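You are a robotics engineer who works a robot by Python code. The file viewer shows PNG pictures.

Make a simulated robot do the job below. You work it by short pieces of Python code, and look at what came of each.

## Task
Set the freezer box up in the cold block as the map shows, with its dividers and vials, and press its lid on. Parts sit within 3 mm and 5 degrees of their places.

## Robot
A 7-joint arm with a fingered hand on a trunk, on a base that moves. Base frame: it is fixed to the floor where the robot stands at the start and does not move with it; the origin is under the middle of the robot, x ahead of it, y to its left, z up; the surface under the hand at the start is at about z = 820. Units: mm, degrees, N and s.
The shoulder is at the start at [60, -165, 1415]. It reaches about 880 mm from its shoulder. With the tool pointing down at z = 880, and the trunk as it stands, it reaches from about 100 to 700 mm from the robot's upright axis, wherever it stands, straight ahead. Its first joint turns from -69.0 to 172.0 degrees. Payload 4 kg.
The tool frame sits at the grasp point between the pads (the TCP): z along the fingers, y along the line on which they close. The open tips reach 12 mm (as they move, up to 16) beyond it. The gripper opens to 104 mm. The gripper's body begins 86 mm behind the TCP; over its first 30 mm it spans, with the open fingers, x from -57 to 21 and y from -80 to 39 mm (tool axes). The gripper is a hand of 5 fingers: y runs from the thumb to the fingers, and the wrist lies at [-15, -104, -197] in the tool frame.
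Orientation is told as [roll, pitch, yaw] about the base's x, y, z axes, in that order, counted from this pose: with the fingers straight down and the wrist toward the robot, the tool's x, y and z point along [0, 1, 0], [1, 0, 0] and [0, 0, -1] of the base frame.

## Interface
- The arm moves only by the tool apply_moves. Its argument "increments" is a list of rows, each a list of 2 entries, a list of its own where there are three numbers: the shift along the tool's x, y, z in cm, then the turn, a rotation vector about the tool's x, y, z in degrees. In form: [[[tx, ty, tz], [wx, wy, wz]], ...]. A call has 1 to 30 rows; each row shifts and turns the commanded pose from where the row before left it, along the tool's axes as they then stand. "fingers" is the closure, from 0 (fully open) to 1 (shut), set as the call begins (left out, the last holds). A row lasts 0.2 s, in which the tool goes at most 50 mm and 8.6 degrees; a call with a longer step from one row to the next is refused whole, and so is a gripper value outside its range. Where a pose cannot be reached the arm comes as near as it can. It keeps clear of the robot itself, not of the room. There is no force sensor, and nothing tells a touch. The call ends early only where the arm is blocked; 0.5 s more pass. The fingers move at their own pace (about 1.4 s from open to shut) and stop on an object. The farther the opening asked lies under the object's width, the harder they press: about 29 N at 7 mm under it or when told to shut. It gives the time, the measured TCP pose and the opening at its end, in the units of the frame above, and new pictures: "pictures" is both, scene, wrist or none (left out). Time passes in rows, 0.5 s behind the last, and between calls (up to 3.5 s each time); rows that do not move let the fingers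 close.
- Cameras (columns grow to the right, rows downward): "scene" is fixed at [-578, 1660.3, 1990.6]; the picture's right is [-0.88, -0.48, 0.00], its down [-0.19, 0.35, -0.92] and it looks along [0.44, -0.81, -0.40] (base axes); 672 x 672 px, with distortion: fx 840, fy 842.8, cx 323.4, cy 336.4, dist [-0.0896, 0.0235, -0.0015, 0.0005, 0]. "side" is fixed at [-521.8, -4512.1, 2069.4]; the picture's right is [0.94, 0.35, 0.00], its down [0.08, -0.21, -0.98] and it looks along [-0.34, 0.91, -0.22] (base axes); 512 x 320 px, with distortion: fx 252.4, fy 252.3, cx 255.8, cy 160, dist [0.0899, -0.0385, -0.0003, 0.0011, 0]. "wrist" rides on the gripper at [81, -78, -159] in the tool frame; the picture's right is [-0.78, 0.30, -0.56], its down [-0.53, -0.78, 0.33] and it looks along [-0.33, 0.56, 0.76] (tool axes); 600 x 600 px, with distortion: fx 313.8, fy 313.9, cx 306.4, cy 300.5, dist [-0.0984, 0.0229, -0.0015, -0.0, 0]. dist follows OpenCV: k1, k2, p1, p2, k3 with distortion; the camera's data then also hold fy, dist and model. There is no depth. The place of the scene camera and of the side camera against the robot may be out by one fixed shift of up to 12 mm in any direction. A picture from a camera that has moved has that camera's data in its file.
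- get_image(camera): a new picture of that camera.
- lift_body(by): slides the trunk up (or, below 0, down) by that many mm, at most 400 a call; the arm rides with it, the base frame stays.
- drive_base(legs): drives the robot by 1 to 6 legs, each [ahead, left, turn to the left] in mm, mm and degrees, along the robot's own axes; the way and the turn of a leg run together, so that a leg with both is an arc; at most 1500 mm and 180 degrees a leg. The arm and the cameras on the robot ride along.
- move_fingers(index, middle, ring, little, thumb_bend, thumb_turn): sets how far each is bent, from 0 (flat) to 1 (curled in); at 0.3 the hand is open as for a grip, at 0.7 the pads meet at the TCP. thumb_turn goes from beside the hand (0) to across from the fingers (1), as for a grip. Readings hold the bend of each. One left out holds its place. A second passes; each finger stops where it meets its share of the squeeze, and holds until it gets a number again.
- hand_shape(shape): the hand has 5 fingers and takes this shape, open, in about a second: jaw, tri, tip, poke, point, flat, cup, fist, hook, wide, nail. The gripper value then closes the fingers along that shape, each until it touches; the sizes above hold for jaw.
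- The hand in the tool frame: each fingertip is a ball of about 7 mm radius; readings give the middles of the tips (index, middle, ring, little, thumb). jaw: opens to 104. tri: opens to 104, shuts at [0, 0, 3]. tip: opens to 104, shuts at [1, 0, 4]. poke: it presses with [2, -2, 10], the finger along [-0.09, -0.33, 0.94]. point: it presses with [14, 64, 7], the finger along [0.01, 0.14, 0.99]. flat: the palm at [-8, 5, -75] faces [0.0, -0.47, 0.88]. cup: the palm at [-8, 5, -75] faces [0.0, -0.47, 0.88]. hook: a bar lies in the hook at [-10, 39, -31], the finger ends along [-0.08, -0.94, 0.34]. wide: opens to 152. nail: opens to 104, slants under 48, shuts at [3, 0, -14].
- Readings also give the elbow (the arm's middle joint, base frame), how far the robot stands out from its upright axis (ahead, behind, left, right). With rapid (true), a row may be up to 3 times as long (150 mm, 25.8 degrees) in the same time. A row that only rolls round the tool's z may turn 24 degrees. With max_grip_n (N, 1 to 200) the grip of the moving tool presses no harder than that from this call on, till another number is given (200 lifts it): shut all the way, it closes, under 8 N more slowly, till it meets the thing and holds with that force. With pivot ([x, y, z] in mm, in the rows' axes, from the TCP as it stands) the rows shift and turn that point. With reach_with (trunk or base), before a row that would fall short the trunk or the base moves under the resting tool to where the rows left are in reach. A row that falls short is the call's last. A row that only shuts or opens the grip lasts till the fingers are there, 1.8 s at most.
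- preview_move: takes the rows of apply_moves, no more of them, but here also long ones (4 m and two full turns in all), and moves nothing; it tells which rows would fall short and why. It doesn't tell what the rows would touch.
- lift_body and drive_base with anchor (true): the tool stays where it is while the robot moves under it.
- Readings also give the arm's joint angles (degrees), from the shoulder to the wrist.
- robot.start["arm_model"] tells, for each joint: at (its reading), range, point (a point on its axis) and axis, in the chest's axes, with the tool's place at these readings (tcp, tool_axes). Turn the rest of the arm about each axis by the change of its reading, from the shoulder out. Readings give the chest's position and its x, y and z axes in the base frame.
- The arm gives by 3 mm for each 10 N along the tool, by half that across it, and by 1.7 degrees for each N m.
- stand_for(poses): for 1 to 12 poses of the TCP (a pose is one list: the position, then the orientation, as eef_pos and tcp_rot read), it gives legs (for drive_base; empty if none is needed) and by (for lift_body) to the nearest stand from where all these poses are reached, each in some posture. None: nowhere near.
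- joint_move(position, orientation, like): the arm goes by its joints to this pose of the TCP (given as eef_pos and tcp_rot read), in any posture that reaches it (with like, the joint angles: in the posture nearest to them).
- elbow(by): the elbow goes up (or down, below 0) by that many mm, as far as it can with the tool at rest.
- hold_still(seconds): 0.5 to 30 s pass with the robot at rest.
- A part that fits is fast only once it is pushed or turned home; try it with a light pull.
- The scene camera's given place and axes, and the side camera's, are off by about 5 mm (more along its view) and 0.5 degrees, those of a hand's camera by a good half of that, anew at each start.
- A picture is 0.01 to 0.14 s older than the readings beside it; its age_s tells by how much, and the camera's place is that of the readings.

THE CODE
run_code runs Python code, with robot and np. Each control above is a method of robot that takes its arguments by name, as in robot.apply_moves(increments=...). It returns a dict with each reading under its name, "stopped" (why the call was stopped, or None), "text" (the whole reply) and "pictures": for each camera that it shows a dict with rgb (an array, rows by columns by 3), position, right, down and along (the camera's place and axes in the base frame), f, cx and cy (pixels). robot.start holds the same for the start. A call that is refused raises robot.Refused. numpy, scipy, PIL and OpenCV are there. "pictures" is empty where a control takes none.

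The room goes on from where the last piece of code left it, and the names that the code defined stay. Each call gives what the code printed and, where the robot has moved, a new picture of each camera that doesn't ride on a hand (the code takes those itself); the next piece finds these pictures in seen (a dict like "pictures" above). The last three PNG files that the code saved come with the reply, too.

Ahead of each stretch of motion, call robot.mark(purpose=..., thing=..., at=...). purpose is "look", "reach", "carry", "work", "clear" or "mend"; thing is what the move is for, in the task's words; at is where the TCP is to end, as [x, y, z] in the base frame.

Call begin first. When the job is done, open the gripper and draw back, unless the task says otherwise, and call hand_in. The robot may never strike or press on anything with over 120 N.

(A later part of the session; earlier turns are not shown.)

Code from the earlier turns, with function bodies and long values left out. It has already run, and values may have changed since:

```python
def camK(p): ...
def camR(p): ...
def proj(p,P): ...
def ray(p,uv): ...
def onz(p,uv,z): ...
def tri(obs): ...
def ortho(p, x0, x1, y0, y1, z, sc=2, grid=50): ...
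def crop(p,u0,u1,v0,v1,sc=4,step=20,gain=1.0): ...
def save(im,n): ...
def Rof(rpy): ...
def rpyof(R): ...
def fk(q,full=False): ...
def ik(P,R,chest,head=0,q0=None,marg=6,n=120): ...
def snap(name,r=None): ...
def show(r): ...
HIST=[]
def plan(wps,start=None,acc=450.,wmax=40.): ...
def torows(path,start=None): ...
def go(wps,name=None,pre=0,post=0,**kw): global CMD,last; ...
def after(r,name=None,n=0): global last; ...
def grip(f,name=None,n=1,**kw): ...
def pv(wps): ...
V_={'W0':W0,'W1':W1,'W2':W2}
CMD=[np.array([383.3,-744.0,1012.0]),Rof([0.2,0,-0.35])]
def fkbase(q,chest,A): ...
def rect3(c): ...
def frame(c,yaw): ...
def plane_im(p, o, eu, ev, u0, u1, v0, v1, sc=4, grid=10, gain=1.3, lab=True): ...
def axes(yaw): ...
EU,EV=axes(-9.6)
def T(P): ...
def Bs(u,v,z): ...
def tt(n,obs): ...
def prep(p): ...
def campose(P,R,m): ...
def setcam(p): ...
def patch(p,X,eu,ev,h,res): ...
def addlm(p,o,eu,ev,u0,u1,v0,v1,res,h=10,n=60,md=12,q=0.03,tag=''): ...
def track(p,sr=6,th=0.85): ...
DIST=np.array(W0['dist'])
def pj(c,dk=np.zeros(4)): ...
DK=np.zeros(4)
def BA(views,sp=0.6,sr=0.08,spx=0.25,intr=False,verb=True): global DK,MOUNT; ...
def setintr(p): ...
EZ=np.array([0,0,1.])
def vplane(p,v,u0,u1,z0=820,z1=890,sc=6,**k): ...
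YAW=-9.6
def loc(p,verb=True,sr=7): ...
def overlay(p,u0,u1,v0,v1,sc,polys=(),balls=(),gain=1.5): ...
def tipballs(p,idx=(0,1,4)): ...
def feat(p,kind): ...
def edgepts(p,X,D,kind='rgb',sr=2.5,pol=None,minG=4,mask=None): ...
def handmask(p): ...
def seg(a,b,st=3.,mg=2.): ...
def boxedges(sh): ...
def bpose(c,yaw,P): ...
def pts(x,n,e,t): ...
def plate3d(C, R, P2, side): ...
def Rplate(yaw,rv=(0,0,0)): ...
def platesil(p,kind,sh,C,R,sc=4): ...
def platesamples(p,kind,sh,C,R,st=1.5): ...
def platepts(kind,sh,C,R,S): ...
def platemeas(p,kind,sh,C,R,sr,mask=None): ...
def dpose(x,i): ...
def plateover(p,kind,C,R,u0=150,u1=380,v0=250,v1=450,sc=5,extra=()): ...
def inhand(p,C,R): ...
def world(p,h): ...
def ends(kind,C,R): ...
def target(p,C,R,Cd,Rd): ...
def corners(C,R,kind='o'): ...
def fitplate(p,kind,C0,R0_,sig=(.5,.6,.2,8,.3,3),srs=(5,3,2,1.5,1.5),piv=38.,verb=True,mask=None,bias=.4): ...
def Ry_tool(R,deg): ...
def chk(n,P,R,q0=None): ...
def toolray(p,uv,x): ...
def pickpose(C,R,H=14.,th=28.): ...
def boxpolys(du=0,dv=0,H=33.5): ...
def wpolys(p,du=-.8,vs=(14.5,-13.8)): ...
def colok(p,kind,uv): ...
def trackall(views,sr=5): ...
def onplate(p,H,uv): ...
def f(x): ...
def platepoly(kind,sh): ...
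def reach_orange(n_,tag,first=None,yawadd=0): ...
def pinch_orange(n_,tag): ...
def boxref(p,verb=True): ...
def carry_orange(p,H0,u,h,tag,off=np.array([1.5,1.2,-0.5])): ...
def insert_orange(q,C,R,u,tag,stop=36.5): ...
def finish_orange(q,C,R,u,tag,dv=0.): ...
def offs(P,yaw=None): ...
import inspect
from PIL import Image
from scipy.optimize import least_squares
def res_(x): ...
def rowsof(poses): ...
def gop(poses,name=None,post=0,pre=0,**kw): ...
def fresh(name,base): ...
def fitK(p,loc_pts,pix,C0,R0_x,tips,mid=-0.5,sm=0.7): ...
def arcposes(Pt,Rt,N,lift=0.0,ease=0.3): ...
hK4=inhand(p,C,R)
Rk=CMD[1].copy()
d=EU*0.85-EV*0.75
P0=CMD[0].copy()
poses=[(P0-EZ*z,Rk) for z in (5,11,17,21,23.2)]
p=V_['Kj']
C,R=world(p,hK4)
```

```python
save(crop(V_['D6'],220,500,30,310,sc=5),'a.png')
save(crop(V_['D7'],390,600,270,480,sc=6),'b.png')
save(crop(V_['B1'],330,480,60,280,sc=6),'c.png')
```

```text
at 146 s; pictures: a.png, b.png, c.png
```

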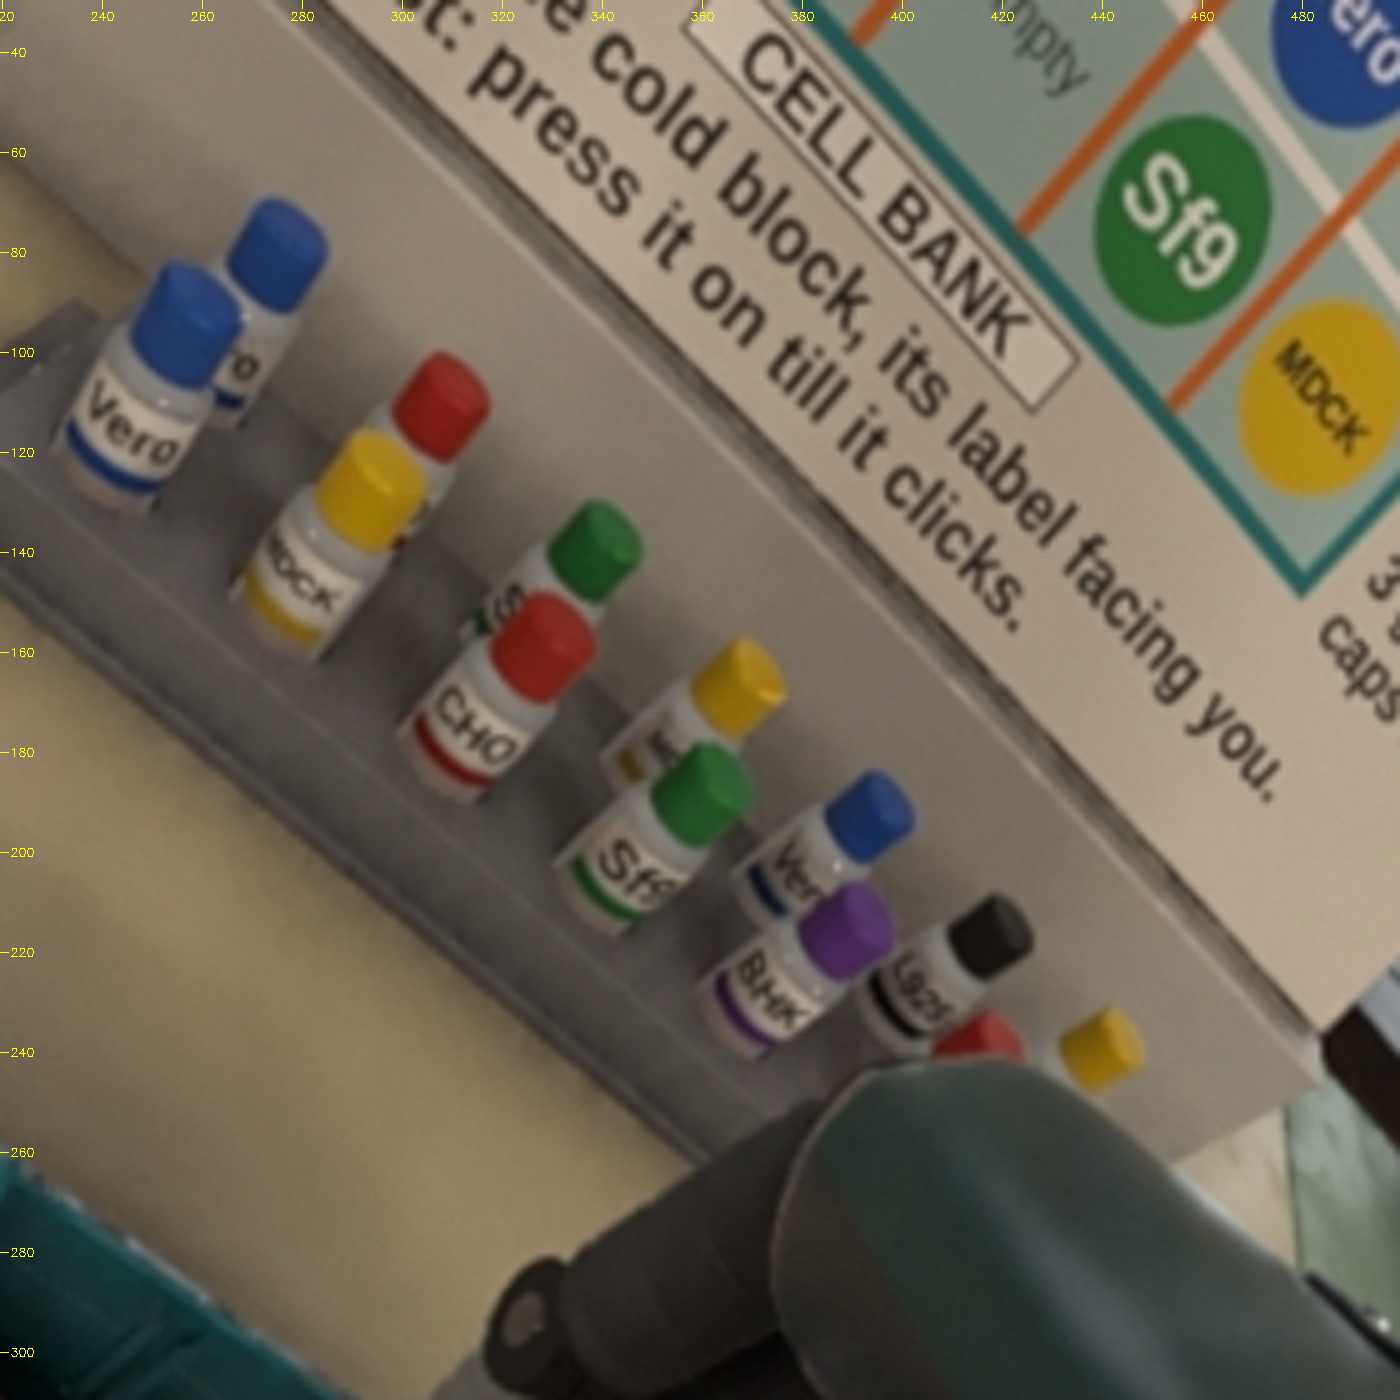

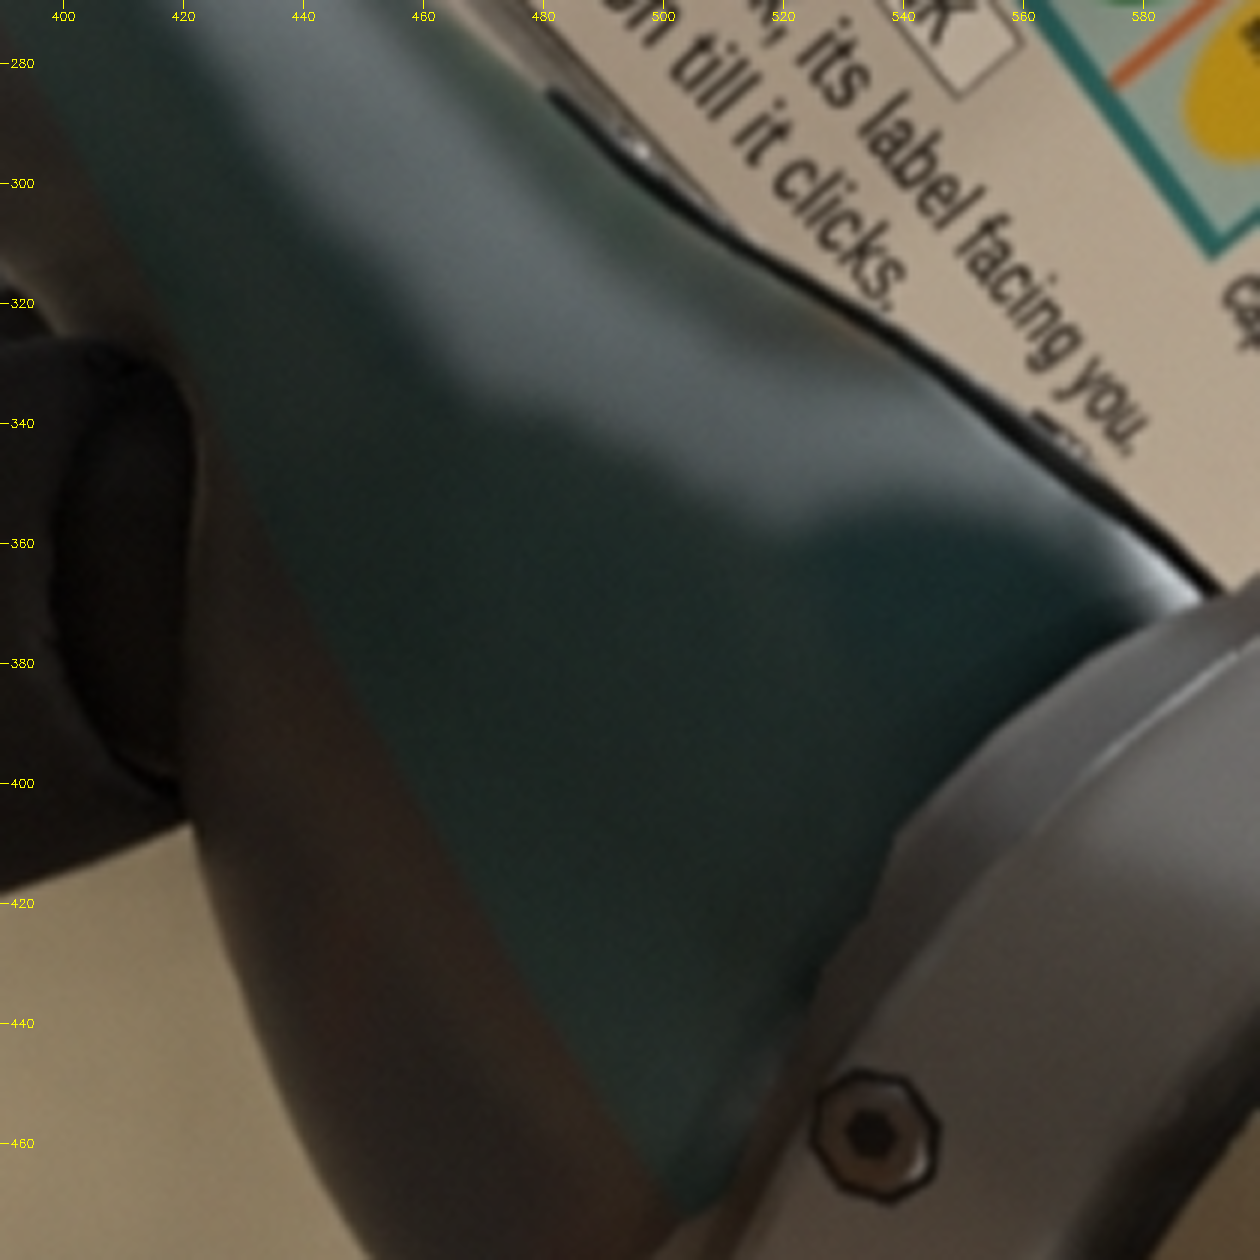

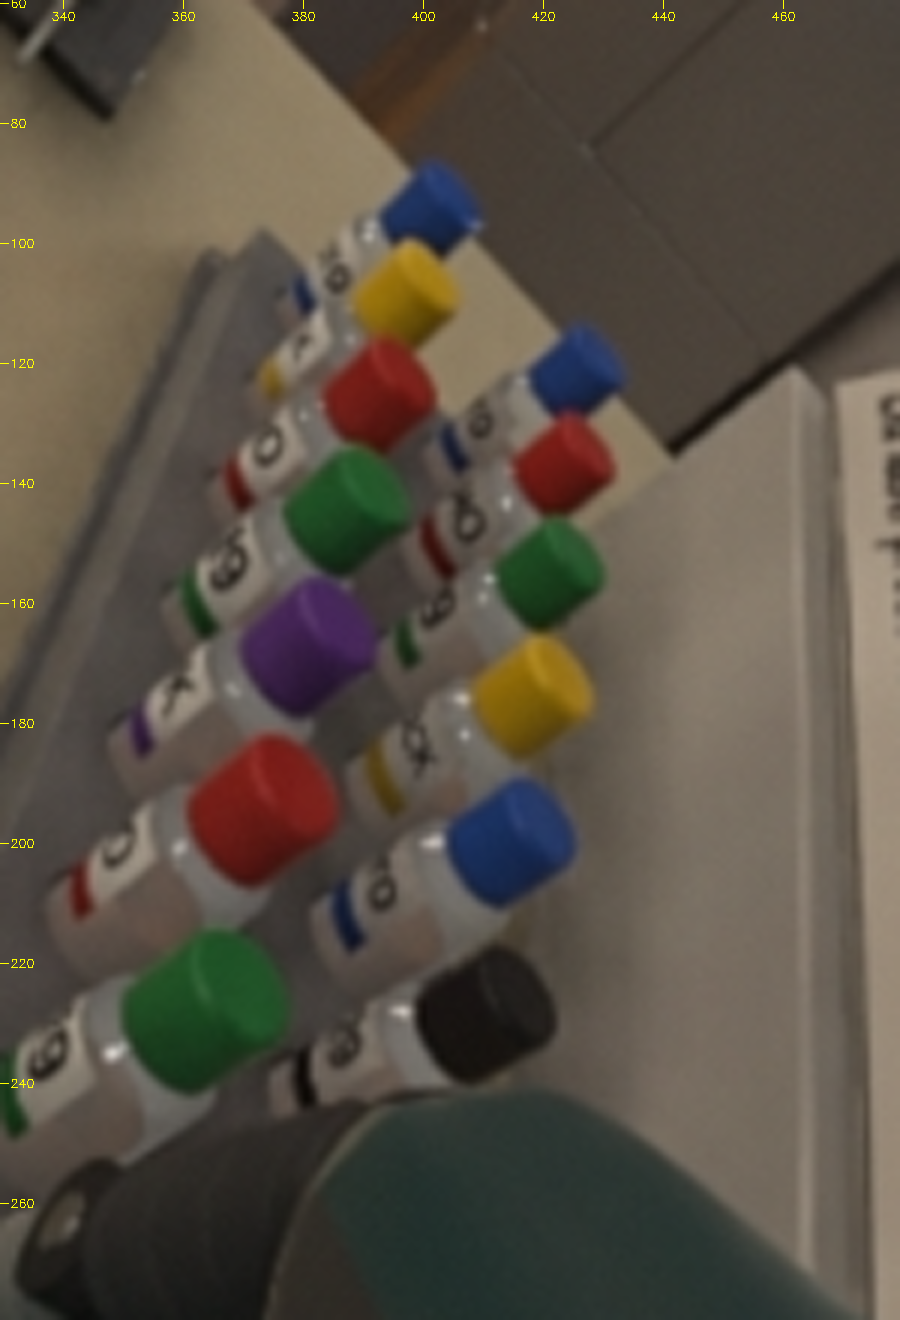

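```python
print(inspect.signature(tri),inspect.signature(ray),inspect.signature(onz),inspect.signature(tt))
def tri2(obs):
    A=np.zeros((3,3));b=np.zeros(3)
    for q,uv in obs:
        d=ray(q,*uv) if len(inspect.signature(ray).parameters)==3 else ray(q,uv)
        if isinstance(d,tuple): d=d[1]
        d=np.array(d).ravel(); d=d/np.linalg.norm(d); o=np.array(q['position'])
        M=np.eye(3)-np.outer(d,d);A+=M;b+=M@o
    return np.linalg.solve(A,b)
d6=[(257,95),(294,128),(328.5,159),(360,188.5),(389,216),(415,241),None,(275,80.5),(308,111),(338.5,139.5),(367,167),(393.5,193),(417.5,217),(440,239.5)]
b1=[(401.5,95),(397,109),(392.5,125),(387,144.5),(381,167),(373,194.5),(363.5,228),(426,121.5),(423.5,136.5),(421,155),(418,175.5),(414.5,200),(410.5,228.5),None]
COL=['b','y','r','g','p','r','g','b','r','g','y','b','k','y']
for i in range(14):
    if d6[i] and b1[i]:
        X=tri2([(V_['D6'],d6[i]),(V_['B1'],b1[i])]); print(i,COL[i],np.round(T(X),1),np.round(proj(V_['D6'],X)-d6[i],1),np.round(proj(V_['B1'],X)-b1[i],1))
```

```text
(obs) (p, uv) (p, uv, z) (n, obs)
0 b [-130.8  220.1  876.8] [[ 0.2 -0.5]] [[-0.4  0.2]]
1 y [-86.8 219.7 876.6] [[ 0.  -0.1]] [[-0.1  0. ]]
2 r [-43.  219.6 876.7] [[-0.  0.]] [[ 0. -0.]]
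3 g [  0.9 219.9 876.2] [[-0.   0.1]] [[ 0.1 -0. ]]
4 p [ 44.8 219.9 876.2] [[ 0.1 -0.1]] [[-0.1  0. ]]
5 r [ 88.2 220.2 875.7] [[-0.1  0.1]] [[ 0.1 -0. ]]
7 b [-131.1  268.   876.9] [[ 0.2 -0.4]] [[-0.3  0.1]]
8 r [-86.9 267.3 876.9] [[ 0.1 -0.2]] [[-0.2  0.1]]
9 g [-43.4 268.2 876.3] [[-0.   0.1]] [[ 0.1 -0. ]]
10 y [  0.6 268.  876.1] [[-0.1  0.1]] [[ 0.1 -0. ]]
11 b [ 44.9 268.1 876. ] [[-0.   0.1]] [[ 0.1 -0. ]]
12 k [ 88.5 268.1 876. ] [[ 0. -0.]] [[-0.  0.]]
at 146 s; pictures: none, as the robot has not moved
```

```python
import cv2
from scipy.ndimage import map_coordinates
def pj(q,X): return np.array(proj(q,np.asarray(X))).reshape(-1,2)
def capscore(rgb,c):
    f=rgb.astype(np.float32); r,g,b=f[...,0],f[...,1],f[...,2]
    if c=='b': return b-0.5*(r+g)
    if c=='r': return r-g*1.15
    if c=='g': return g-0.5*(r+b)-0.3*np.maximum(r-b,0)
    if c=='y': return 0.5*(r+g)-b*1.25
    if c=='p': return 0.5*(r+b)-g
    if c=='k': return -(r+g+b)/3
TH=np.linspace(0,2*np.pi,48,endpoint=False)
def cylsil(q,Cc,ax,rc,h):
    # silhouette points (3D) of a cylinder with centre Cc, axis ax
    ax=ax/np.linalg.norm(ax); o=np.array(q['position']); w=o-Cc
    e1=w-ax*(w@ax); dist=np.linalg.norm(e1); e1/=dist; e2=np.cross(ax,e1)
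    a0=np.arccos(min(rc/dist,1))
    pts=[]
    for a in np.linspace(a0,2*np.pi-a0,14)[1:-1]: pts.append((a,h/2,'t'))
    for a in np.linspace(-a0,a0,12)[1:-1]: pts.append((a,-h/2,'b'))
    for s in (-1,1):
        for z in np.linspace(-h/2,h/2,7)[1:-1]: pts.append((s*a0,z,'s'))
    a=np.array([x[0] for x in pts]); z=np.array([x[1] for x in pts]); k=np.array([x[2] for x in pts])
    rad=np.outer(np.cos(a),e1)+np.outer(np.sin(a),e2); tan=np.outer(-np.sin(a),e1)+np.outer(np.cos(a),e2)
    tan[k=='s']=ax
    X=Cc+rc*rad+np.outer(z,ax)
    uv=pj(q,X); t=pj(q,X+0.1*tan)-uv; t/=np.linalg.norm(t,axis=1)[:,None]
    n=np.c_[t[:,1],-t[:,0]]; c0=pj(q,Cc)[0]; n*=np.sign(((uv-c0)*n).sum(1))[:,None]
    return uv,n,k
def capedges(q,c,Cc,ax,rc,h,sr=2.5):
    S=cv2.GaussianBlur(capscore(q['rgb'],c),(0,0),0.6)
    uv,n,k=cylsil(q,Cc,ax,rc,h)
    c0=pj(q,Cc)[0]
    if not(15<c0[0]<585 and 15<c0[1]<585): return None
    sin=map_coordinates(S,[[c0[1]],[c0[0]]],order=1)[0]
    ts=np.arange(-sr-2,sr+2.01,0.25); out=[]
    for j in range(len(uv)):
        P_=uv[j]+np.outer(ts,n[j]); pr=map_coordinates(S,[P_[:,1],P_[:,0]],order=1)
        hi=pr[:4].mean(); lo=pr[-4:].mean()
        if hi<0.55*sin or hi-lo<0.5*sin or sin<12: continue
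        g=-np.gradient(pr); i=np.argmax(g[4:-4])+4
        w=np.clip(g[max(i-5,0):i+6]-0.3*g[i],0,None); t=(w*ts[max(i-5,0):i+6]).sum()/w.sum()
        out.append((j,uv[j]+t*n[j]))
    return out
VP=np.array([[-131.2+43.95*(i%7),220 if i<7 else 268,876.4] for i in range(14)])
views=[k for k in ['B0','B1','B2','B3','B4','B5','D3','D4','D5','D6','D9','D10','D11','E0','H0','G4','G5','G6','G7','E1','E4','F0','F2','Ka','D0','G0','G1','G3','Kc','Ic','Ie','Jc','E5'] ]
RC,HC=8.3,14.
res_all={}
for i in range(14):
    if COL[i] in 'k': continue
    x=np.r_[VP[i],RC,HC]
    for it,sr in enumerate((2.5,1.5,1.5)):
        E={k:capedges(V_[k],COL[i],Bs(*x[:3]),EZ,x[3],x[4],sr) for k in views}
        E={k:e for k,e in E.items() if e and len(e)>=18}
        def f(x):
            o=[]
            for k,e in E.items():
                uv,n,_=cylsil(V_[k],Bs(*x[:3]),EZ,x[3],x[4]); j=[a for a,b in e]; m=np.array([b for a,b in e])
                o.append(((m-uv[j])*n[j]).sum(1))
            return np.concatenate(o)
        s=least_squares(f,x,loss='soft_l1',f_scale=0.4); x=s.x
    res_all[i]=x
    print(i,COL[i],np.round(x,2),len(E),round(float(np.median(np.abs(s.fun))),2))
```

```text
0 b [-131.06  220.34  876.28    8.25   12.88] 23 0.16
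1 y [-87.02 220.2  876.2    8.16  13.04] 26 0.19
2 r [-43.12 220.34 876.12   8.35  12.91] 25 0.18
3 g [  1.02 220.18 876.23   8.15  12.95] 26 0.19
4 p [ 45.05 220.05 876.28   8.16  12.91] 23 0.21
5 r [ 88.92 220.04 875.92   8.3   12.97] 16 0.2
6 g [132.92 219.83 876.16   8.17  13.11] 11 0.23
7 b [-130.95  268.36  876.3     8.2    12.71] 24 0.16
8 r [-87.   268.21 876.22   8.2   12.88] 28 0.16
9 g [-43.01 268.07 876.28   7.98  12.93] 27 0.18
10 y [  1.03 268.34 876.06   8.11  12.85] 28 0.17
11 b [ 45.05 268.1  876.15   8.14  12.82] 25 0.17
13 y [133.01 268.43 875.59   8.01  12.77] 15 0.39
at 146 s; pictures: none, as the robot has not moved
```

```python
a=plane_im(V_['D6'],Bs(0,220.2,0),EU,EZ,-30,30,815,890,10,5,1.6)
b=plane_im(V_['B1'],Bs(133,220,0),EV,EZ,-40,30,815,890,10,5,1.6)
c=plane_im(V_['Kc'],Bs(89,220.2,0),EU,EZ,-30,30,815,890,10,5,1.6)
print(type(a))
A=[np.array(x) for x in (a,b,c)]
save(np.hstack(A),'a.png')
save(crop(V_['Kc'],370,520,390,600,sc=6,gain=1.4),'b.png')
```

```text
<class 'numpy.ndarray'>
at 146 s; pictures: a.png, b.png
```

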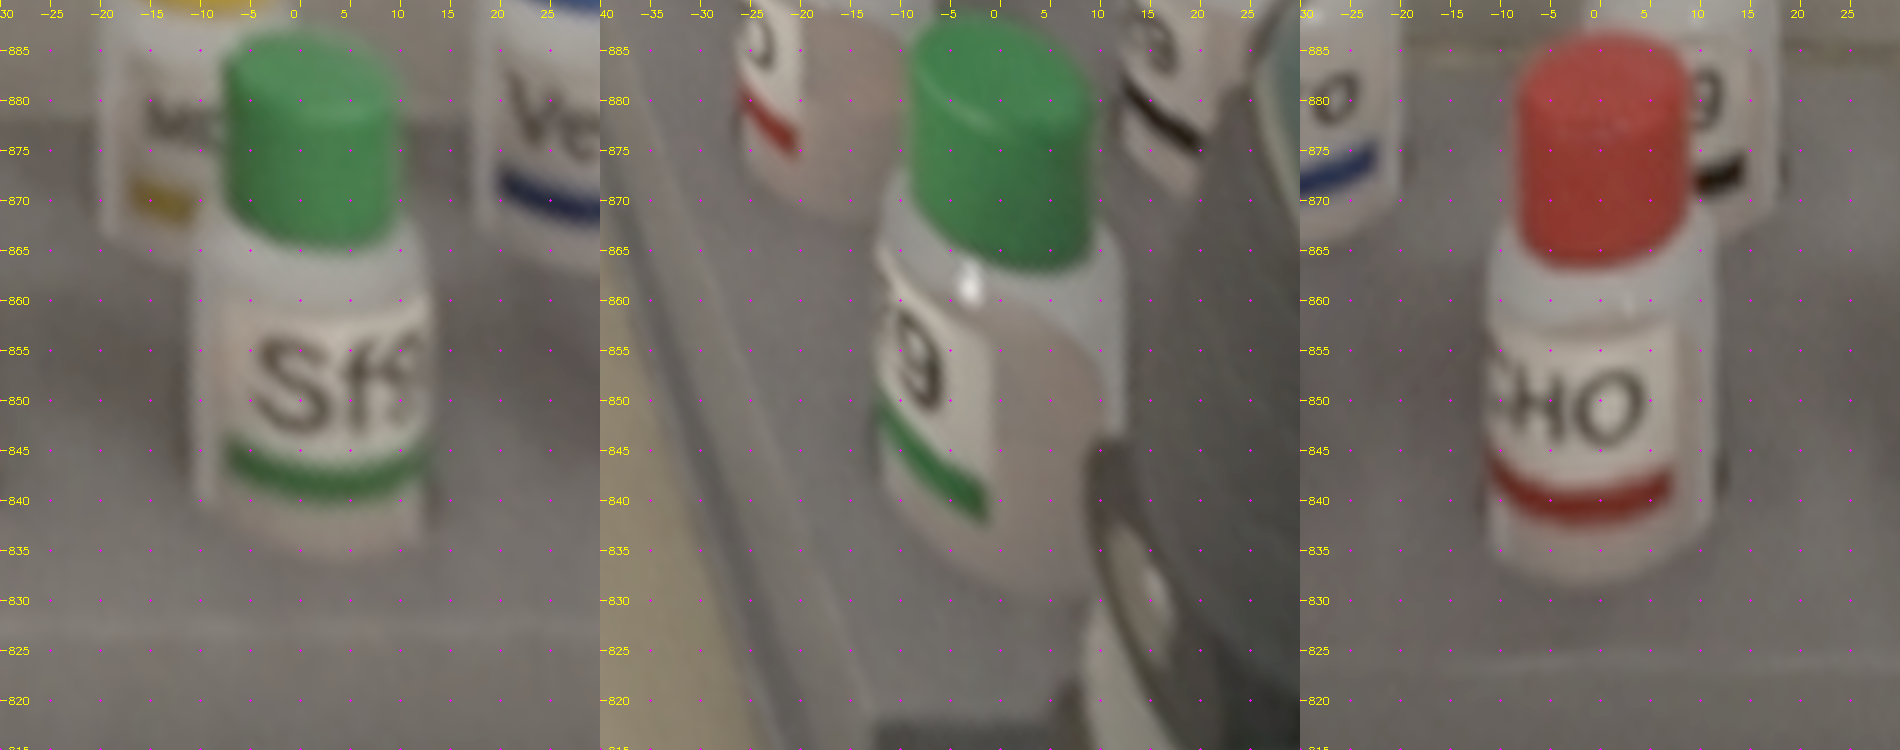

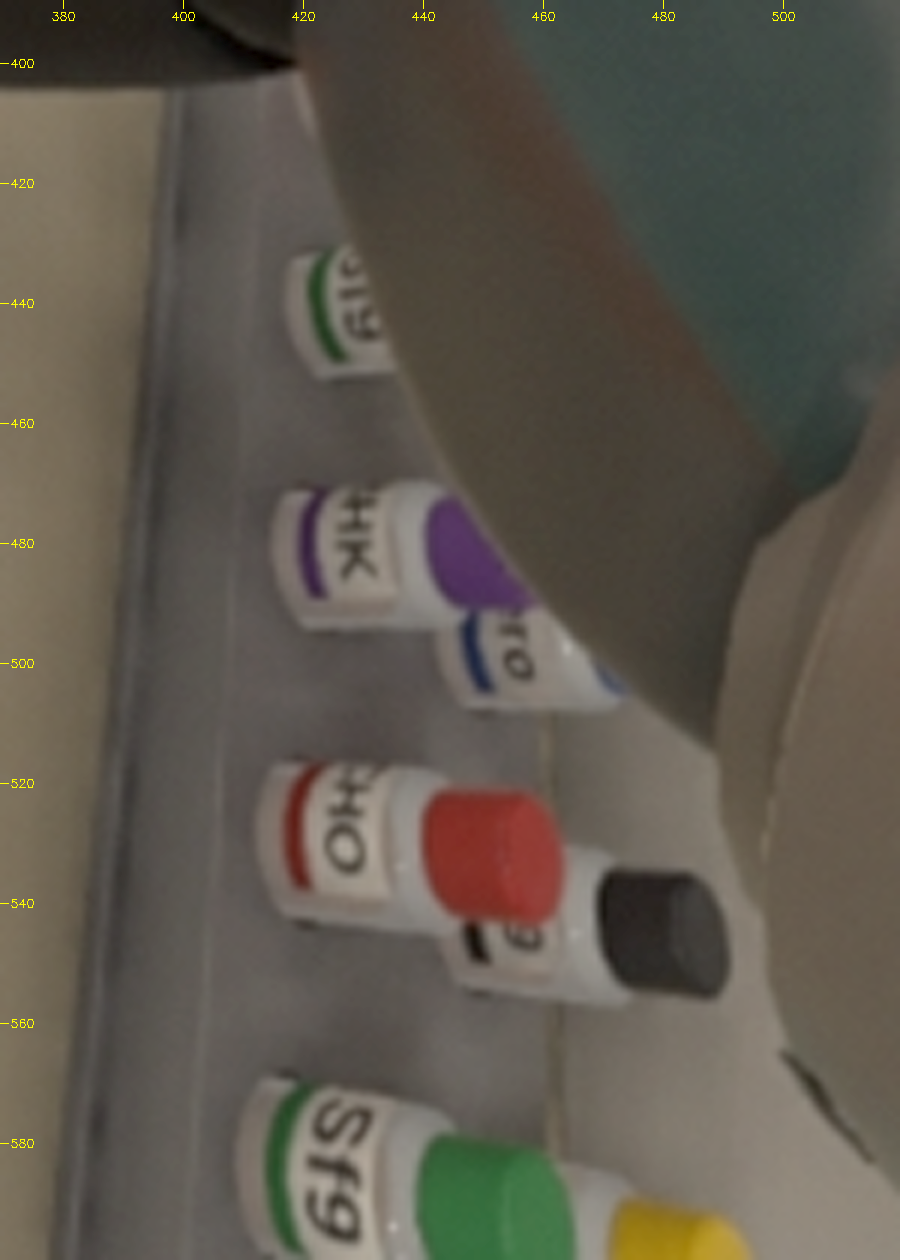

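```python
seen_=set()
for h in HIST:
    r=h['r'] if 'r' in h else h
    try:
        if r['shape']=='tri':
            key=round(r['grip_width'])
            if key not in seen_:
                seen_.add(key); print(r['grip_width'],r['fingertips'][0],r['fingertips'][1],r['fingertips'][4])
    except Exception as e: pass
# plinth front top edge: intersect two views' planes
def linefrom(obs):
    N=[];D=[]
    for q,a,b in obs:
        o=np.array(q['position']); 
        da=ray(q,a); db=ray(q,b)
        if isinstance(da,tuple): da=da[1];db=db[1]
        n=np.cross(np.ravel(da),np.ravel(db)); n/=np.linalg.norm(n); N.append(n); D.append(n@o)
    N.append(EU); D.append(EU@Bs(0,0,0))
    return T(np.linalg.solve(np.array(N),np.array(D)))
print('plinth edge',linefrom([(V_['D6'],(300,62),(484,246)),(V_['B1'],(462,122),(463.5,270))]))
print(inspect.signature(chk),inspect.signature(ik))
RV=Rof([0,-3.7,YAW+45])
for (u,v) in ((133,268),(-131,268),(-131,220)):
    rows=rowsof([(CMD[0]+40*EZ,CMD[1]),(Bs(u,v,930),RV),(Bs(u,v,878),RV),(Bs(u,v,960),RV),(Bs(58,-29,960),RV),(Bs(58,-29,890),RV),(Bs(-58,-29,890),RV),(Bs(-58,29,890),RV)])
    print(robot.preview_move(increments=rows)['text'][:200])
print(offs(Bs(133,268,880),35), offs(Bs(0,0,890),35))
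```

```text
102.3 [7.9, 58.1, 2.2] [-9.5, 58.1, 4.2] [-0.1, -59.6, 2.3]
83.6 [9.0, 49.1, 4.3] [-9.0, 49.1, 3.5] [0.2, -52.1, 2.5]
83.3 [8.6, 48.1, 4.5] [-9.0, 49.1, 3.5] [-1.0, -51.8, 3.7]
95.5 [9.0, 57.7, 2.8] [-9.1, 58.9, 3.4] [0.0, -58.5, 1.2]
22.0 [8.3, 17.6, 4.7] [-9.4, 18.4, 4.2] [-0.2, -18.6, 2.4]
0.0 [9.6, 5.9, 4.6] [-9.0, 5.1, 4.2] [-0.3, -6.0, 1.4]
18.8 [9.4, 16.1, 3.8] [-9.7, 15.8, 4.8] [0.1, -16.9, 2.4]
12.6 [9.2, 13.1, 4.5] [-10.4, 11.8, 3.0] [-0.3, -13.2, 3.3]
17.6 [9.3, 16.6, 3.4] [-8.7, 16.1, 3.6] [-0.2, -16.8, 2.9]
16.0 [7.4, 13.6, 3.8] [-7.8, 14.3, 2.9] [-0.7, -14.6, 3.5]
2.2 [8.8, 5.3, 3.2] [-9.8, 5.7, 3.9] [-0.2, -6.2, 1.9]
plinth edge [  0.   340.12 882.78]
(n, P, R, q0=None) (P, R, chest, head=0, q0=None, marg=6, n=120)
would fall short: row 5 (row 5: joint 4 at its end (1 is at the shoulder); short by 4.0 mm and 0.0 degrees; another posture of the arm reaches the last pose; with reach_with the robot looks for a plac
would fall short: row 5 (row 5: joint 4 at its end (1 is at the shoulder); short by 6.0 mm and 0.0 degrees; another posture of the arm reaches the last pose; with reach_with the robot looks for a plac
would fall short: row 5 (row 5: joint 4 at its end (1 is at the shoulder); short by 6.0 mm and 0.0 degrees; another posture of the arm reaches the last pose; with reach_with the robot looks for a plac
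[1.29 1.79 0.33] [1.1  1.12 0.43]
at 146 s; pictures: scene, side
```

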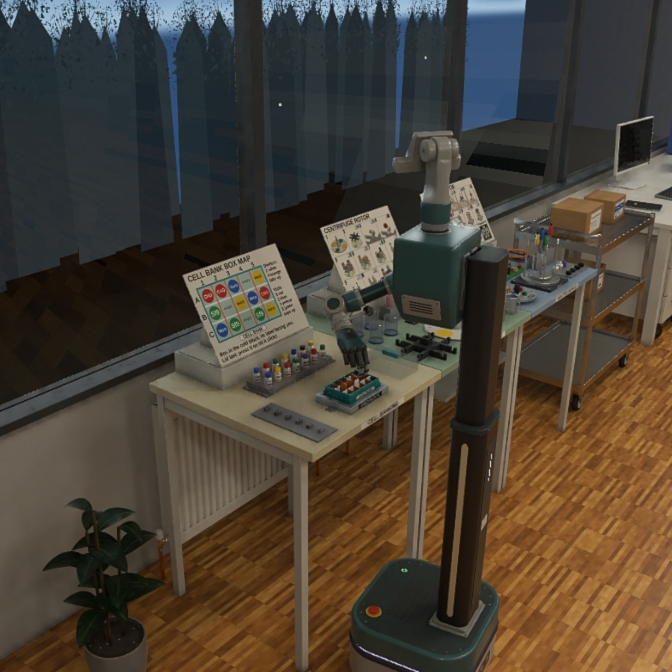

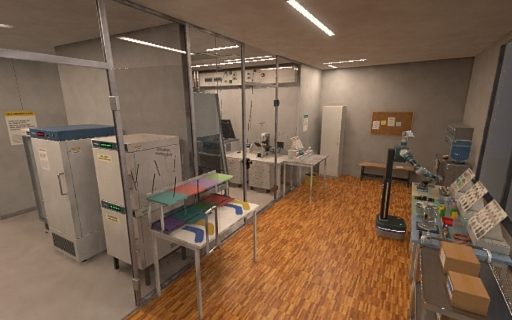

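```python
am=robot.start['arm_model']
print([j['range'] for j in am['joints']] if 'joints' in am else am)
print(last['joint angles'] if 'joint angles' in last else p['q'], p['chest'])
out=ik(Bs(58,-29,960),RV,np.array([100,-260,1336.]))
print(type(out), out if not isinstance(out,list) else out[:3])
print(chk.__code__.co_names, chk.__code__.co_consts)
```

```text
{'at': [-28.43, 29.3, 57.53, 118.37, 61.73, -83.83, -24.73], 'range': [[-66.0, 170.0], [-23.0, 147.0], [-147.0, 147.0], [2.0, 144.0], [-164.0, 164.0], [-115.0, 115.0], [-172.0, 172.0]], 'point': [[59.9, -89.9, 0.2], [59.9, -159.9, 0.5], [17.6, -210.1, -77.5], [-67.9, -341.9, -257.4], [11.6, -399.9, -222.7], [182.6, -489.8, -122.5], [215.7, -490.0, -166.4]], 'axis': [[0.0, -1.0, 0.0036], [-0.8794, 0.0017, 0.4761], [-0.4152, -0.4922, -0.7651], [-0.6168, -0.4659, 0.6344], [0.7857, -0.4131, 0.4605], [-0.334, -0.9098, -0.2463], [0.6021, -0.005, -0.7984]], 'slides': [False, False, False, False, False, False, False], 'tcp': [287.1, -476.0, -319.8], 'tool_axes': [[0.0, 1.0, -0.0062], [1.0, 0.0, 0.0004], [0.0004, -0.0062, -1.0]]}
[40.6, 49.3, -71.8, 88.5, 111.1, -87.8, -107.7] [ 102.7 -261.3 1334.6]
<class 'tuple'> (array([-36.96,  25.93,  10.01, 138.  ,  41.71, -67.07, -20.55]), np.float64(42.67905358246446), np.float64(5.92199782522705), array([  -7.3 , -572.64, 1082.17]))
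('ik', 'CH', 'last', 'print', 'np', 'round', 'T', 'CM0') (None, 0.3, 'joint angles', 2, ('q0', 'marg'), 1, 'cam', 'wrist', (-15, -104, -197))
at 146 s; pictures: none, as the robot has not moved
```

```python
q0=np.array([-10,50,-30,120,70,-50,-40.])
for dz in (60,80):
  print(dz)
  for (u,v,z,yaw) in ((133,268,878,35.4),(-131,268,878,35.4),(-131,268,960,35.4),(58,-29,965,35.4),(58,-29,890,35.4),(-58,-29,965,35.4),(-58,29,890,35.4),(238,40,875,80.4),(0,0,960,-9.6),(0,0,905,-9.6)):
    o=ik(Bs(u,v,z),Rof([0,-3.7,yaw]),np.array([100,-260,1336.+dz]),q0=q0,marg=4)
    print((u,v,z,yaw),np.round(o[0]),round(float(o[1]),1),round(float(o[2]),1))
```

```text
60
(133, 268, 878, 35.4) [ 19.  38. -23.  68.  71. -46. -46.] 0.0 0.0
(-131, 268, 878, 35.4) [ 31.  17. -43.  68.  38. -43.  -8.] 0.0 0.0
(-131, 268, 960, 35.4) [ 35.  22. -43.  81.  38. -54.  -0.] 0.0 0.0
(58, -29, 965, 35.4) [-32.  63. -18. 135.  20. -37.  22.] 0.0 0.0
(58, -29, 890, 35.4) [-30.  52. -23. 122.  20. -30.  11.] 0.0 0.0
(-58, -29, 965, 35.4) [-13.  40. -37. 135.   9. -59.  20.] 0.0 0.0
(-58, 29, 890, 35.4) [ -9.  33. -33. 116.  16. -48.   7.] 0.0 0.0
(238, 40, 875, 80.4) [ -15.   54.   -5.   84.   99.  -69. -100.] 0.0 0.0
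(0, 0, 960, -9.6) [-24.  23. -28. 134. -21. -74.  47.] 0.0 0.0
(0, 0, 905, -9.6) [-24.  24. -30. 125. -24. -65.  53.] 0.0 0.0
80
(133, 268, 878, 35.4) [ 20.  36. -22.  64.  72. -45. -50.] 0.0 0.0
(-131, 268, 878, 35.4) [ 31.  16. -44.  63.  39. -39. -10.] 0.0 0.0
(-131, 268, 960, 35.4) [ 33.  21. -43.  78.  38. -51.  -2.] 0.0 0.0
(58, -29, 965, 35.4) [-31.  60. -20. 132.  19. -35.  20.] 0.0 0.0
(58, -29, 890, 35.4) [-29.  49. -23. 119.  22. -29.   7.] 0.0 0.0
(-58, -29, 965, 35.4) [-14.  39. -37. 132.   8. -55.  18.] 0.0 0.0
(-58, 29, 890, 35.4) [-10.  31. -33. 112.  16. -45.   5.] 0.0 0.0
(238, 40, 875, 80.4) [ -13.   52.   -6.   80.   98.  -69. -102.] 0.0 0.0
(0, 0, 960, -9.6) [-24.  24. -29. 131. -22. -71.  50.] 0.0 0.0
(0, 0, 905, -9.6) [-24.  24. -30. 121. -25. -62.  55.] 0.0 0.0
at 146 s; pictures: none, as the robot has not moved
```

```python
P0=CMD[0].copy()
robot.mark(purpose='clear',thing='last orange divider',at=[float(x) for x in P0+70*EZ])
gop([(P0+EZ*z,Rk) for z in (1.5,5,10)],None,fingers=0.78)
print(last['fingertips'])
r=robot.lift_body(by=60); CMD[0]=CMD[0]+60*EZ; after(r,None)
VX=[np.array([-131.0+44*(i%7),220.2 if i<7 else 268.2]) for i in range(14)]
CAPT=882.7
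RV=Rof([0,-3.7,YAW+45])
CAPH=np.array([-0.3,1.6,3.2])   # pinch centre in tool frame
def graspP(i,depth=5.0): return Bs(*VX[i],CAPT-depth)-RV@CAPH
Pg=graspP(13); off=np.array([1.3,1.8,0.3])
robot.mark(purpose='reach',thing='yellow vial (MDCK) for C5',at=[float(x) for x in Pg])
wps=[(Pg-off+EZ*55-EV*25,RV,220,25),(Pg-off+EZ*20,RV,90,0)]
pv(wps)
go(wps,'V0')
p=V_['V0']; loc(p)
Image.fromarray(p['rgb']).resize((1200,1200),Image.LANCZOS).save('w.png')
print(last['text'])
```

```text
None rows 0 t 147.4 stop None cmd [ 415.85 -416.55  888.98] meas-cmd [0.05 1.75 0.22] [-0.18  0.04  0.32] grip 20.2
   !! ["joints allow a turn about the tool's z of: [240.0, -90.0]"]
[[8.9, 16.8, 4.1], [-9.7, 18.4, 3.1], [-24.4, -5.2, -60.9], [-36.4, -8.1, -64.3], [-0.4, -16.0, 2.1]]
None rows 0 t 148.7 stop None cmd [ 415.85 -416.55  948.98] meas-cmd [-0.95  2.55  0.22] [-0.18  0.04  0.32] grip 23.6
18 every row is in reach
fingertips at the last pose, as now bent (base frame): [[673.0, -523.0, 899.0], [683.0, -537.0, 900.0], [670.0, -567.0, 958.0], [675.0, -578.0, 964.0], [649.0, -552.0, 898.0]]
V0 rows 18 t 153.2 stop None cmd [ 662.92 -542.46  900.49] meas-cmd [0.78 2.26 2.21] [-0.38 -0.15  0.07] grip 23.6
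   !! ["joints allow a turn about the tool's z of: [0.0, -80.0]"]
Traceback (most recent call last):
  File "code25", line 14, in loc
    so=least_squares(f,np.r_[p['P']-p['Pm'],np.degrees(Rot.from_matrix(p['R']@p['Rm'].T).as_rotvec())]); d=so.x
  File "code25", line 12, in f
    e=(pj((X-C)@Rc.T,DK)-UV)/0.25; n=np.linalg.norm(e,axis=1,keepdims=True)+1e-9; e=e*np.sqrt(np.log1p((n/1.5)**2))*1.5/n
       ~~^^^^^^^^^^^^^^^
  File "code106", line 3, in pj
    def pj(q,X): return np.array(proj(q,np.asarray(X))).reshape(-1,2)
                                 ~~~~^^^^^^^^^^^^^^^^^
  File "code2", line 8, in proj
    P=np.atleast_2d(np.array(P,float)); c=(P-p['position'])@camR(p).T
                                             ~^^^^^^^^^^^^
IndexError: only integers, slices (`:`), ellipsis (`...`), numpy.newaxis (`None`) and integer or boolean arrays are valid indices
at 153 s; pictures: scene, side
```

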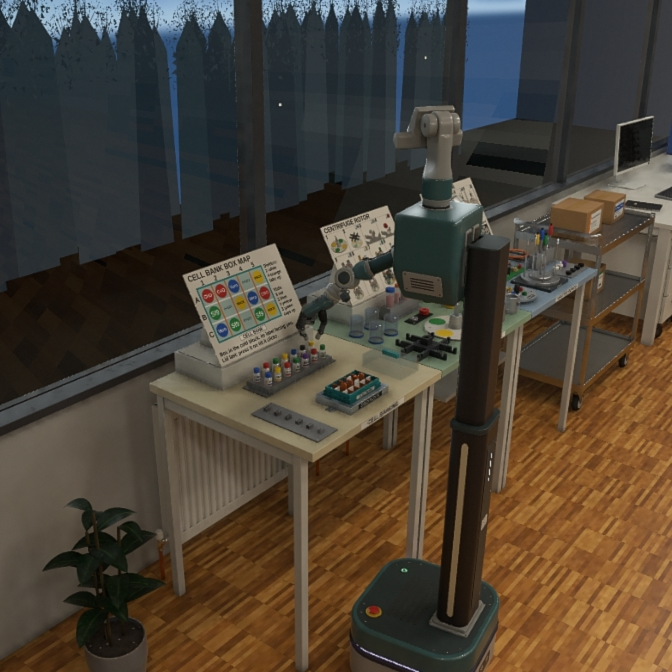

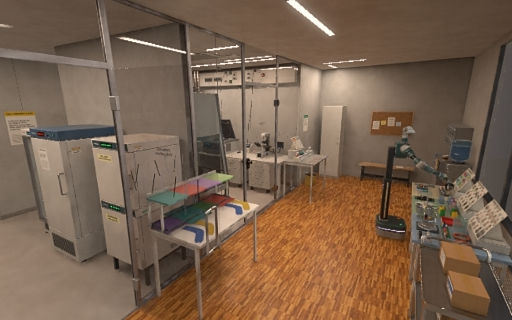

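```python
import dis,types
pjx=pj
dis.dis(setintr)
print(DK)
mine={'pj','res_','loc_pts','pix','s_','x0','out','TH','RC','HC','E','f','x','s','a','b','c','A','N','sl','poses','rows','off','views','COL','VP','tips','d','k0','rgb','am','q0','o','h','r','key','C0','RV','VX','Pg','wps','hK','Rk','P0','Pt','Rt','Cd','Rd','C','R','C2','R2','im','d6','b1','X','tri2','fresh','seen_','res_all','i','k','q','u','v','z','yaw','dz','t','e','it','sr','flip','Pi','Ri','Cc','Rc','Pt_','yaw0','R0_x','least_squares','Rot_','Slerp','map_coordinates'}
def gl(code):
    s=set()
    for ins in dis.get_instructions(code):
        if ins.opname=='LOAD_GLOBAL': s.add(ins.argval)
    for c_ in code.co_consts:
        if isinstance(c_,types.CodeType): s|=gl(c_)
    return s
for n_,fn in list(globals().items()):
    if isinstance(fn,types.FunctionType) and fn.__code__.co_filename.startswith('code') and int(fn.__code__.co_filename[4:])<84:
        cf=gl(fn.__code__)&mine-{'least_squares'}
        if cf: print(n_,cf)
```

```text
111           RESUME                   0

112           LOAD_CONST               1 (313.8)
              LOAD_GLOBAL              0 (DK)
              LOAD_CONST               2 (0)
              BINARY_SUBSCR
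              BINARY_OP                0 (+)
              LOAD_FAST                0 (p)
              LOAD_CONST               3 ('f')
              STORE_SUBSCR
              LOAD_CONST               4 (313.9)
              LOAD_GLOBAL              0 (DK)
              LOAD_CONST               2 (0)
              BINARY_SUBSCR
              BINARY_OP                0 (+)
              LOAD_FAST                0 (p)
              LOAD_CONST               5 ('fy')
              STORE_SUBSCR
              LOAD_CONST               6 (306.4)
              LOAD_GLOBAL              0 (DK)
              LOAD_CONST               7 (1)
              BINARY_SUBSCR
              BINARY_OP                0 (+)
              LOAD_FAST                0 (p)
              LOAD_CONST               8 ('cx')
              STORE_SUBSCR
              LOAD_CONST               9 (300.5)
              LOAD_GLOBAL              0 (DK)
              LOAD_CONST              10 (2)
              BINARY_SUBSCR
              BINARY_OP                0 (+)
              LOAD_FAST                0 (p)
              LOAD_CONST              11 ('cy')
              STORE_SUBSCR
              LOAD_GLOBAL              2 (DIST)
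              LOAD_GLOBAL              0 (DK)
              LOAD_CONST              12 (3)
              BINARY_SUBSCR
              LOAD_CONST               2 (0)
              LOAD_CONST               2 (0)
              LOAD_CONST               2 (0)
              LOAD_CONST               2 (0)
              BUILD_LIST               5
              BINARY_OP                0 (+)
              LOAD_FAST                0 (p)
              LOAD_CONST              13 ('dist')
              STORE_SUBSCR
              RETURN_CONST             0 (None)
[ 0. -0. -0.  0.]
BA {'pj'}
loc {'pj'}
edgepts {'map_coordinates'}
colok {'map_coordinates'}
at 153 s; pictures: none, as the robot has not moved
```

```python
def pj(c,dk):
    c=np.atleast_2d(c); x=c[:,0]/c[:,2]; y=c[:,1]/c[:,2]; r2=x*x+y*y
    k1,k2,p1,p2,k3=np.array(DIST)+[dk[3],0,0,0,0]
    g=1+k1*r2+k2*r2**2+k3*r2**3
    xd=x*g+2*p1*x*y+p2*(r2+2*x*x); yd=y*g+p1*(r2+2*y*y)+2*p2*x*y
    return np.c_[(313.8+dk[0])*xd+306.4+dk[1],(313.9+dk[0])*yd+300.5+dk[2]]
def pjx(q,X): return np.array(proj(q,np.asarray(X))).reshape(-1,2)
def cylsil(q,Cc,ax,rc,h):
    ax=ax/np.linalg.norm(ax); o=np.array(q['position']); w=o-Cc
    e1=w-ax*(w@ax); dist=np.linalg.norm(e1); e1/=dist; e2=np.cross(ax,e1)
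    a0=np.arccos(min(rc/dist,1))
    pts=[]
    for a in np.linspace(a0,2*np.pi-a0,14)[1:-1]: pts.append((a,h/2,'t'))
    for a in np.linspace(-a0,a0,12)[1:-1]: pts.append((a,-h/2,'b'))
    for s in (-1,1):
        for z in np.linspace(-h/2,h/2,7)[1:-1]: pts.append((s*a0,z,'s'))
    a=np.array([x[0] for x in pts]); z=np.array([x[1] for x in pts]); k=np.array([x[2] for x in pts])
    rad=np.outer(np.cos(a),e1)+np.outer(np.sin(a),e2); tan=np.outer(-np.sin(a),e1)+np.outer(np.cos(a),e2)
    tan[k=='s']=ax
    X=Cc+rc*rad+np.outer(z,ax)
    uv=pjx(q,X); t=pjx(q,X+0.1*tan)-uv; t/=np.linalg.norm(t,axis=1)[:,None]
    n=np.c_[t[:,1],-t[:,0]]; c0=pjx(q,Cc)[0]; n*=np.sign(((uv-c0)*n).sum(1))[:,None]
    return uv,n,k
def capedges(q,c,Cc,ax,rc,h,sr=2.5):
    S=cv2.GaussianBlur(capscore(q['rgb'],c),(0,0),0.6)
    uv,n,k=cylsil(q,Cc,ax,rc,h)
    c0=pjx(q,Cc)[0]
    if not(15<c0[0]<585 and 15<c0[1]<585): return None
    sin=map_coordinates(S,[[c0[1]],[c0[0]]],order=1)[0]
    ts=np.arange(-sr-2,sr+2.01,0.25); out=[]
    for j in range(len(uv)):
        P_=uv[j]+np.outer(ts,n[j]); pr=map_coordinates(S,[P_[:,1],P_[:,0]],order=1)
        hi=pr[:4].mean(); lo=pr[-4:].mean()
        if hi<0.55*sin or hi-lo<0.5*sin or sin<12: continue
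        g=-np.gradient(pr); i=np.argmax(g[4:-4])+4
        w=np.clip(g[max(i-5,0):i+6]-0.3*g[i],0,None); t=(w*ts[max(i-5,0):i+6]).sum()/w.sum()
        out.append((j,uv[j]+t*n[j]))
    return out
q=V_['D6']; X=Bs(10,200,850); print(pj((X-q['position'])@camR(q).T,DK),pjx(q,X))
p=V_['V0']; loc(p)
Image.fromarray(p['rgb']).resize((1200,1200),Image.LANCZOS).save('w.png')
print(last['text'])
def drawpts(p,u0,u1,v0,v1,sc,ptsl,gain=1.3):
    im=np.array(crop(p,u0,u1,v0,v1,sc=sc,gain=gain)).copy()
    for pts,col in ptsl:
        for a in pts: cv2.circle(im,(int(round((a[0]-u0+0.5)*sc-0.5)),int(round((a[1]-v0+0.5)*sc-0.5))),2,col,-1)
    return im
L_=[(cylsil(p,Bs(*VX[i],876.2),EZ,8.15,12.9)[0],(0,255,255)) for i in range(14)]
save(drawpts(p,100,400,160,420,4,L_),'c.png')
```

```text
[[345.71 219.28]] [[345.71 219.28]]
  loc V0 128 med 0.05 d [ 0.17 -0.13 -0.88 -0.04  0.02  0.01] sd [0.13 0.06 0.12] TCP [134.91 267.5  902.05] [-0.35 -3.61 35.51] off [1.94 0.84 1.56]
time_s: 153.2
eef_pos: [663.7, -540.2, 902.7]
tcp_rot: [-0.4, -3.6, 35.5]
grip_width: 23.6
shape: tri
bend: [0.62, 0.62, 0.95, 0.96, 0.61, 1.0]
fingertips: [[8.3, 18.0, 3.2], [-7.5, 18.1, 2.8], [-25.3, -6.4, -56.4], [-36.0, -8.3, -62.0], [0.0, -19.0, 3.0]]
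joint angles: [43.2, 55.5, -72.1, 74.7, 93.9, -25.1, -34.4]
elbow: [303.0, -693.7, 1249.0]
joints allow a turn about the tool's z of: [0.0, -80.0]
trunk travel left (down, up): [-890.0, 20.0]
robot x, y, heading: [95.6, -256.5, -0.3]
stands out: [621.0, 240.0, 240.0, 509.0]
chest position: [101.9, -262.4, 1395.5]
chest axes: [[1.0, -0.006, -0.0022], [0.006, 1.0, 0.0035], [0.0022, -0.0035, 1.0]]
at 153 s; pictures: w.png, c.png
```

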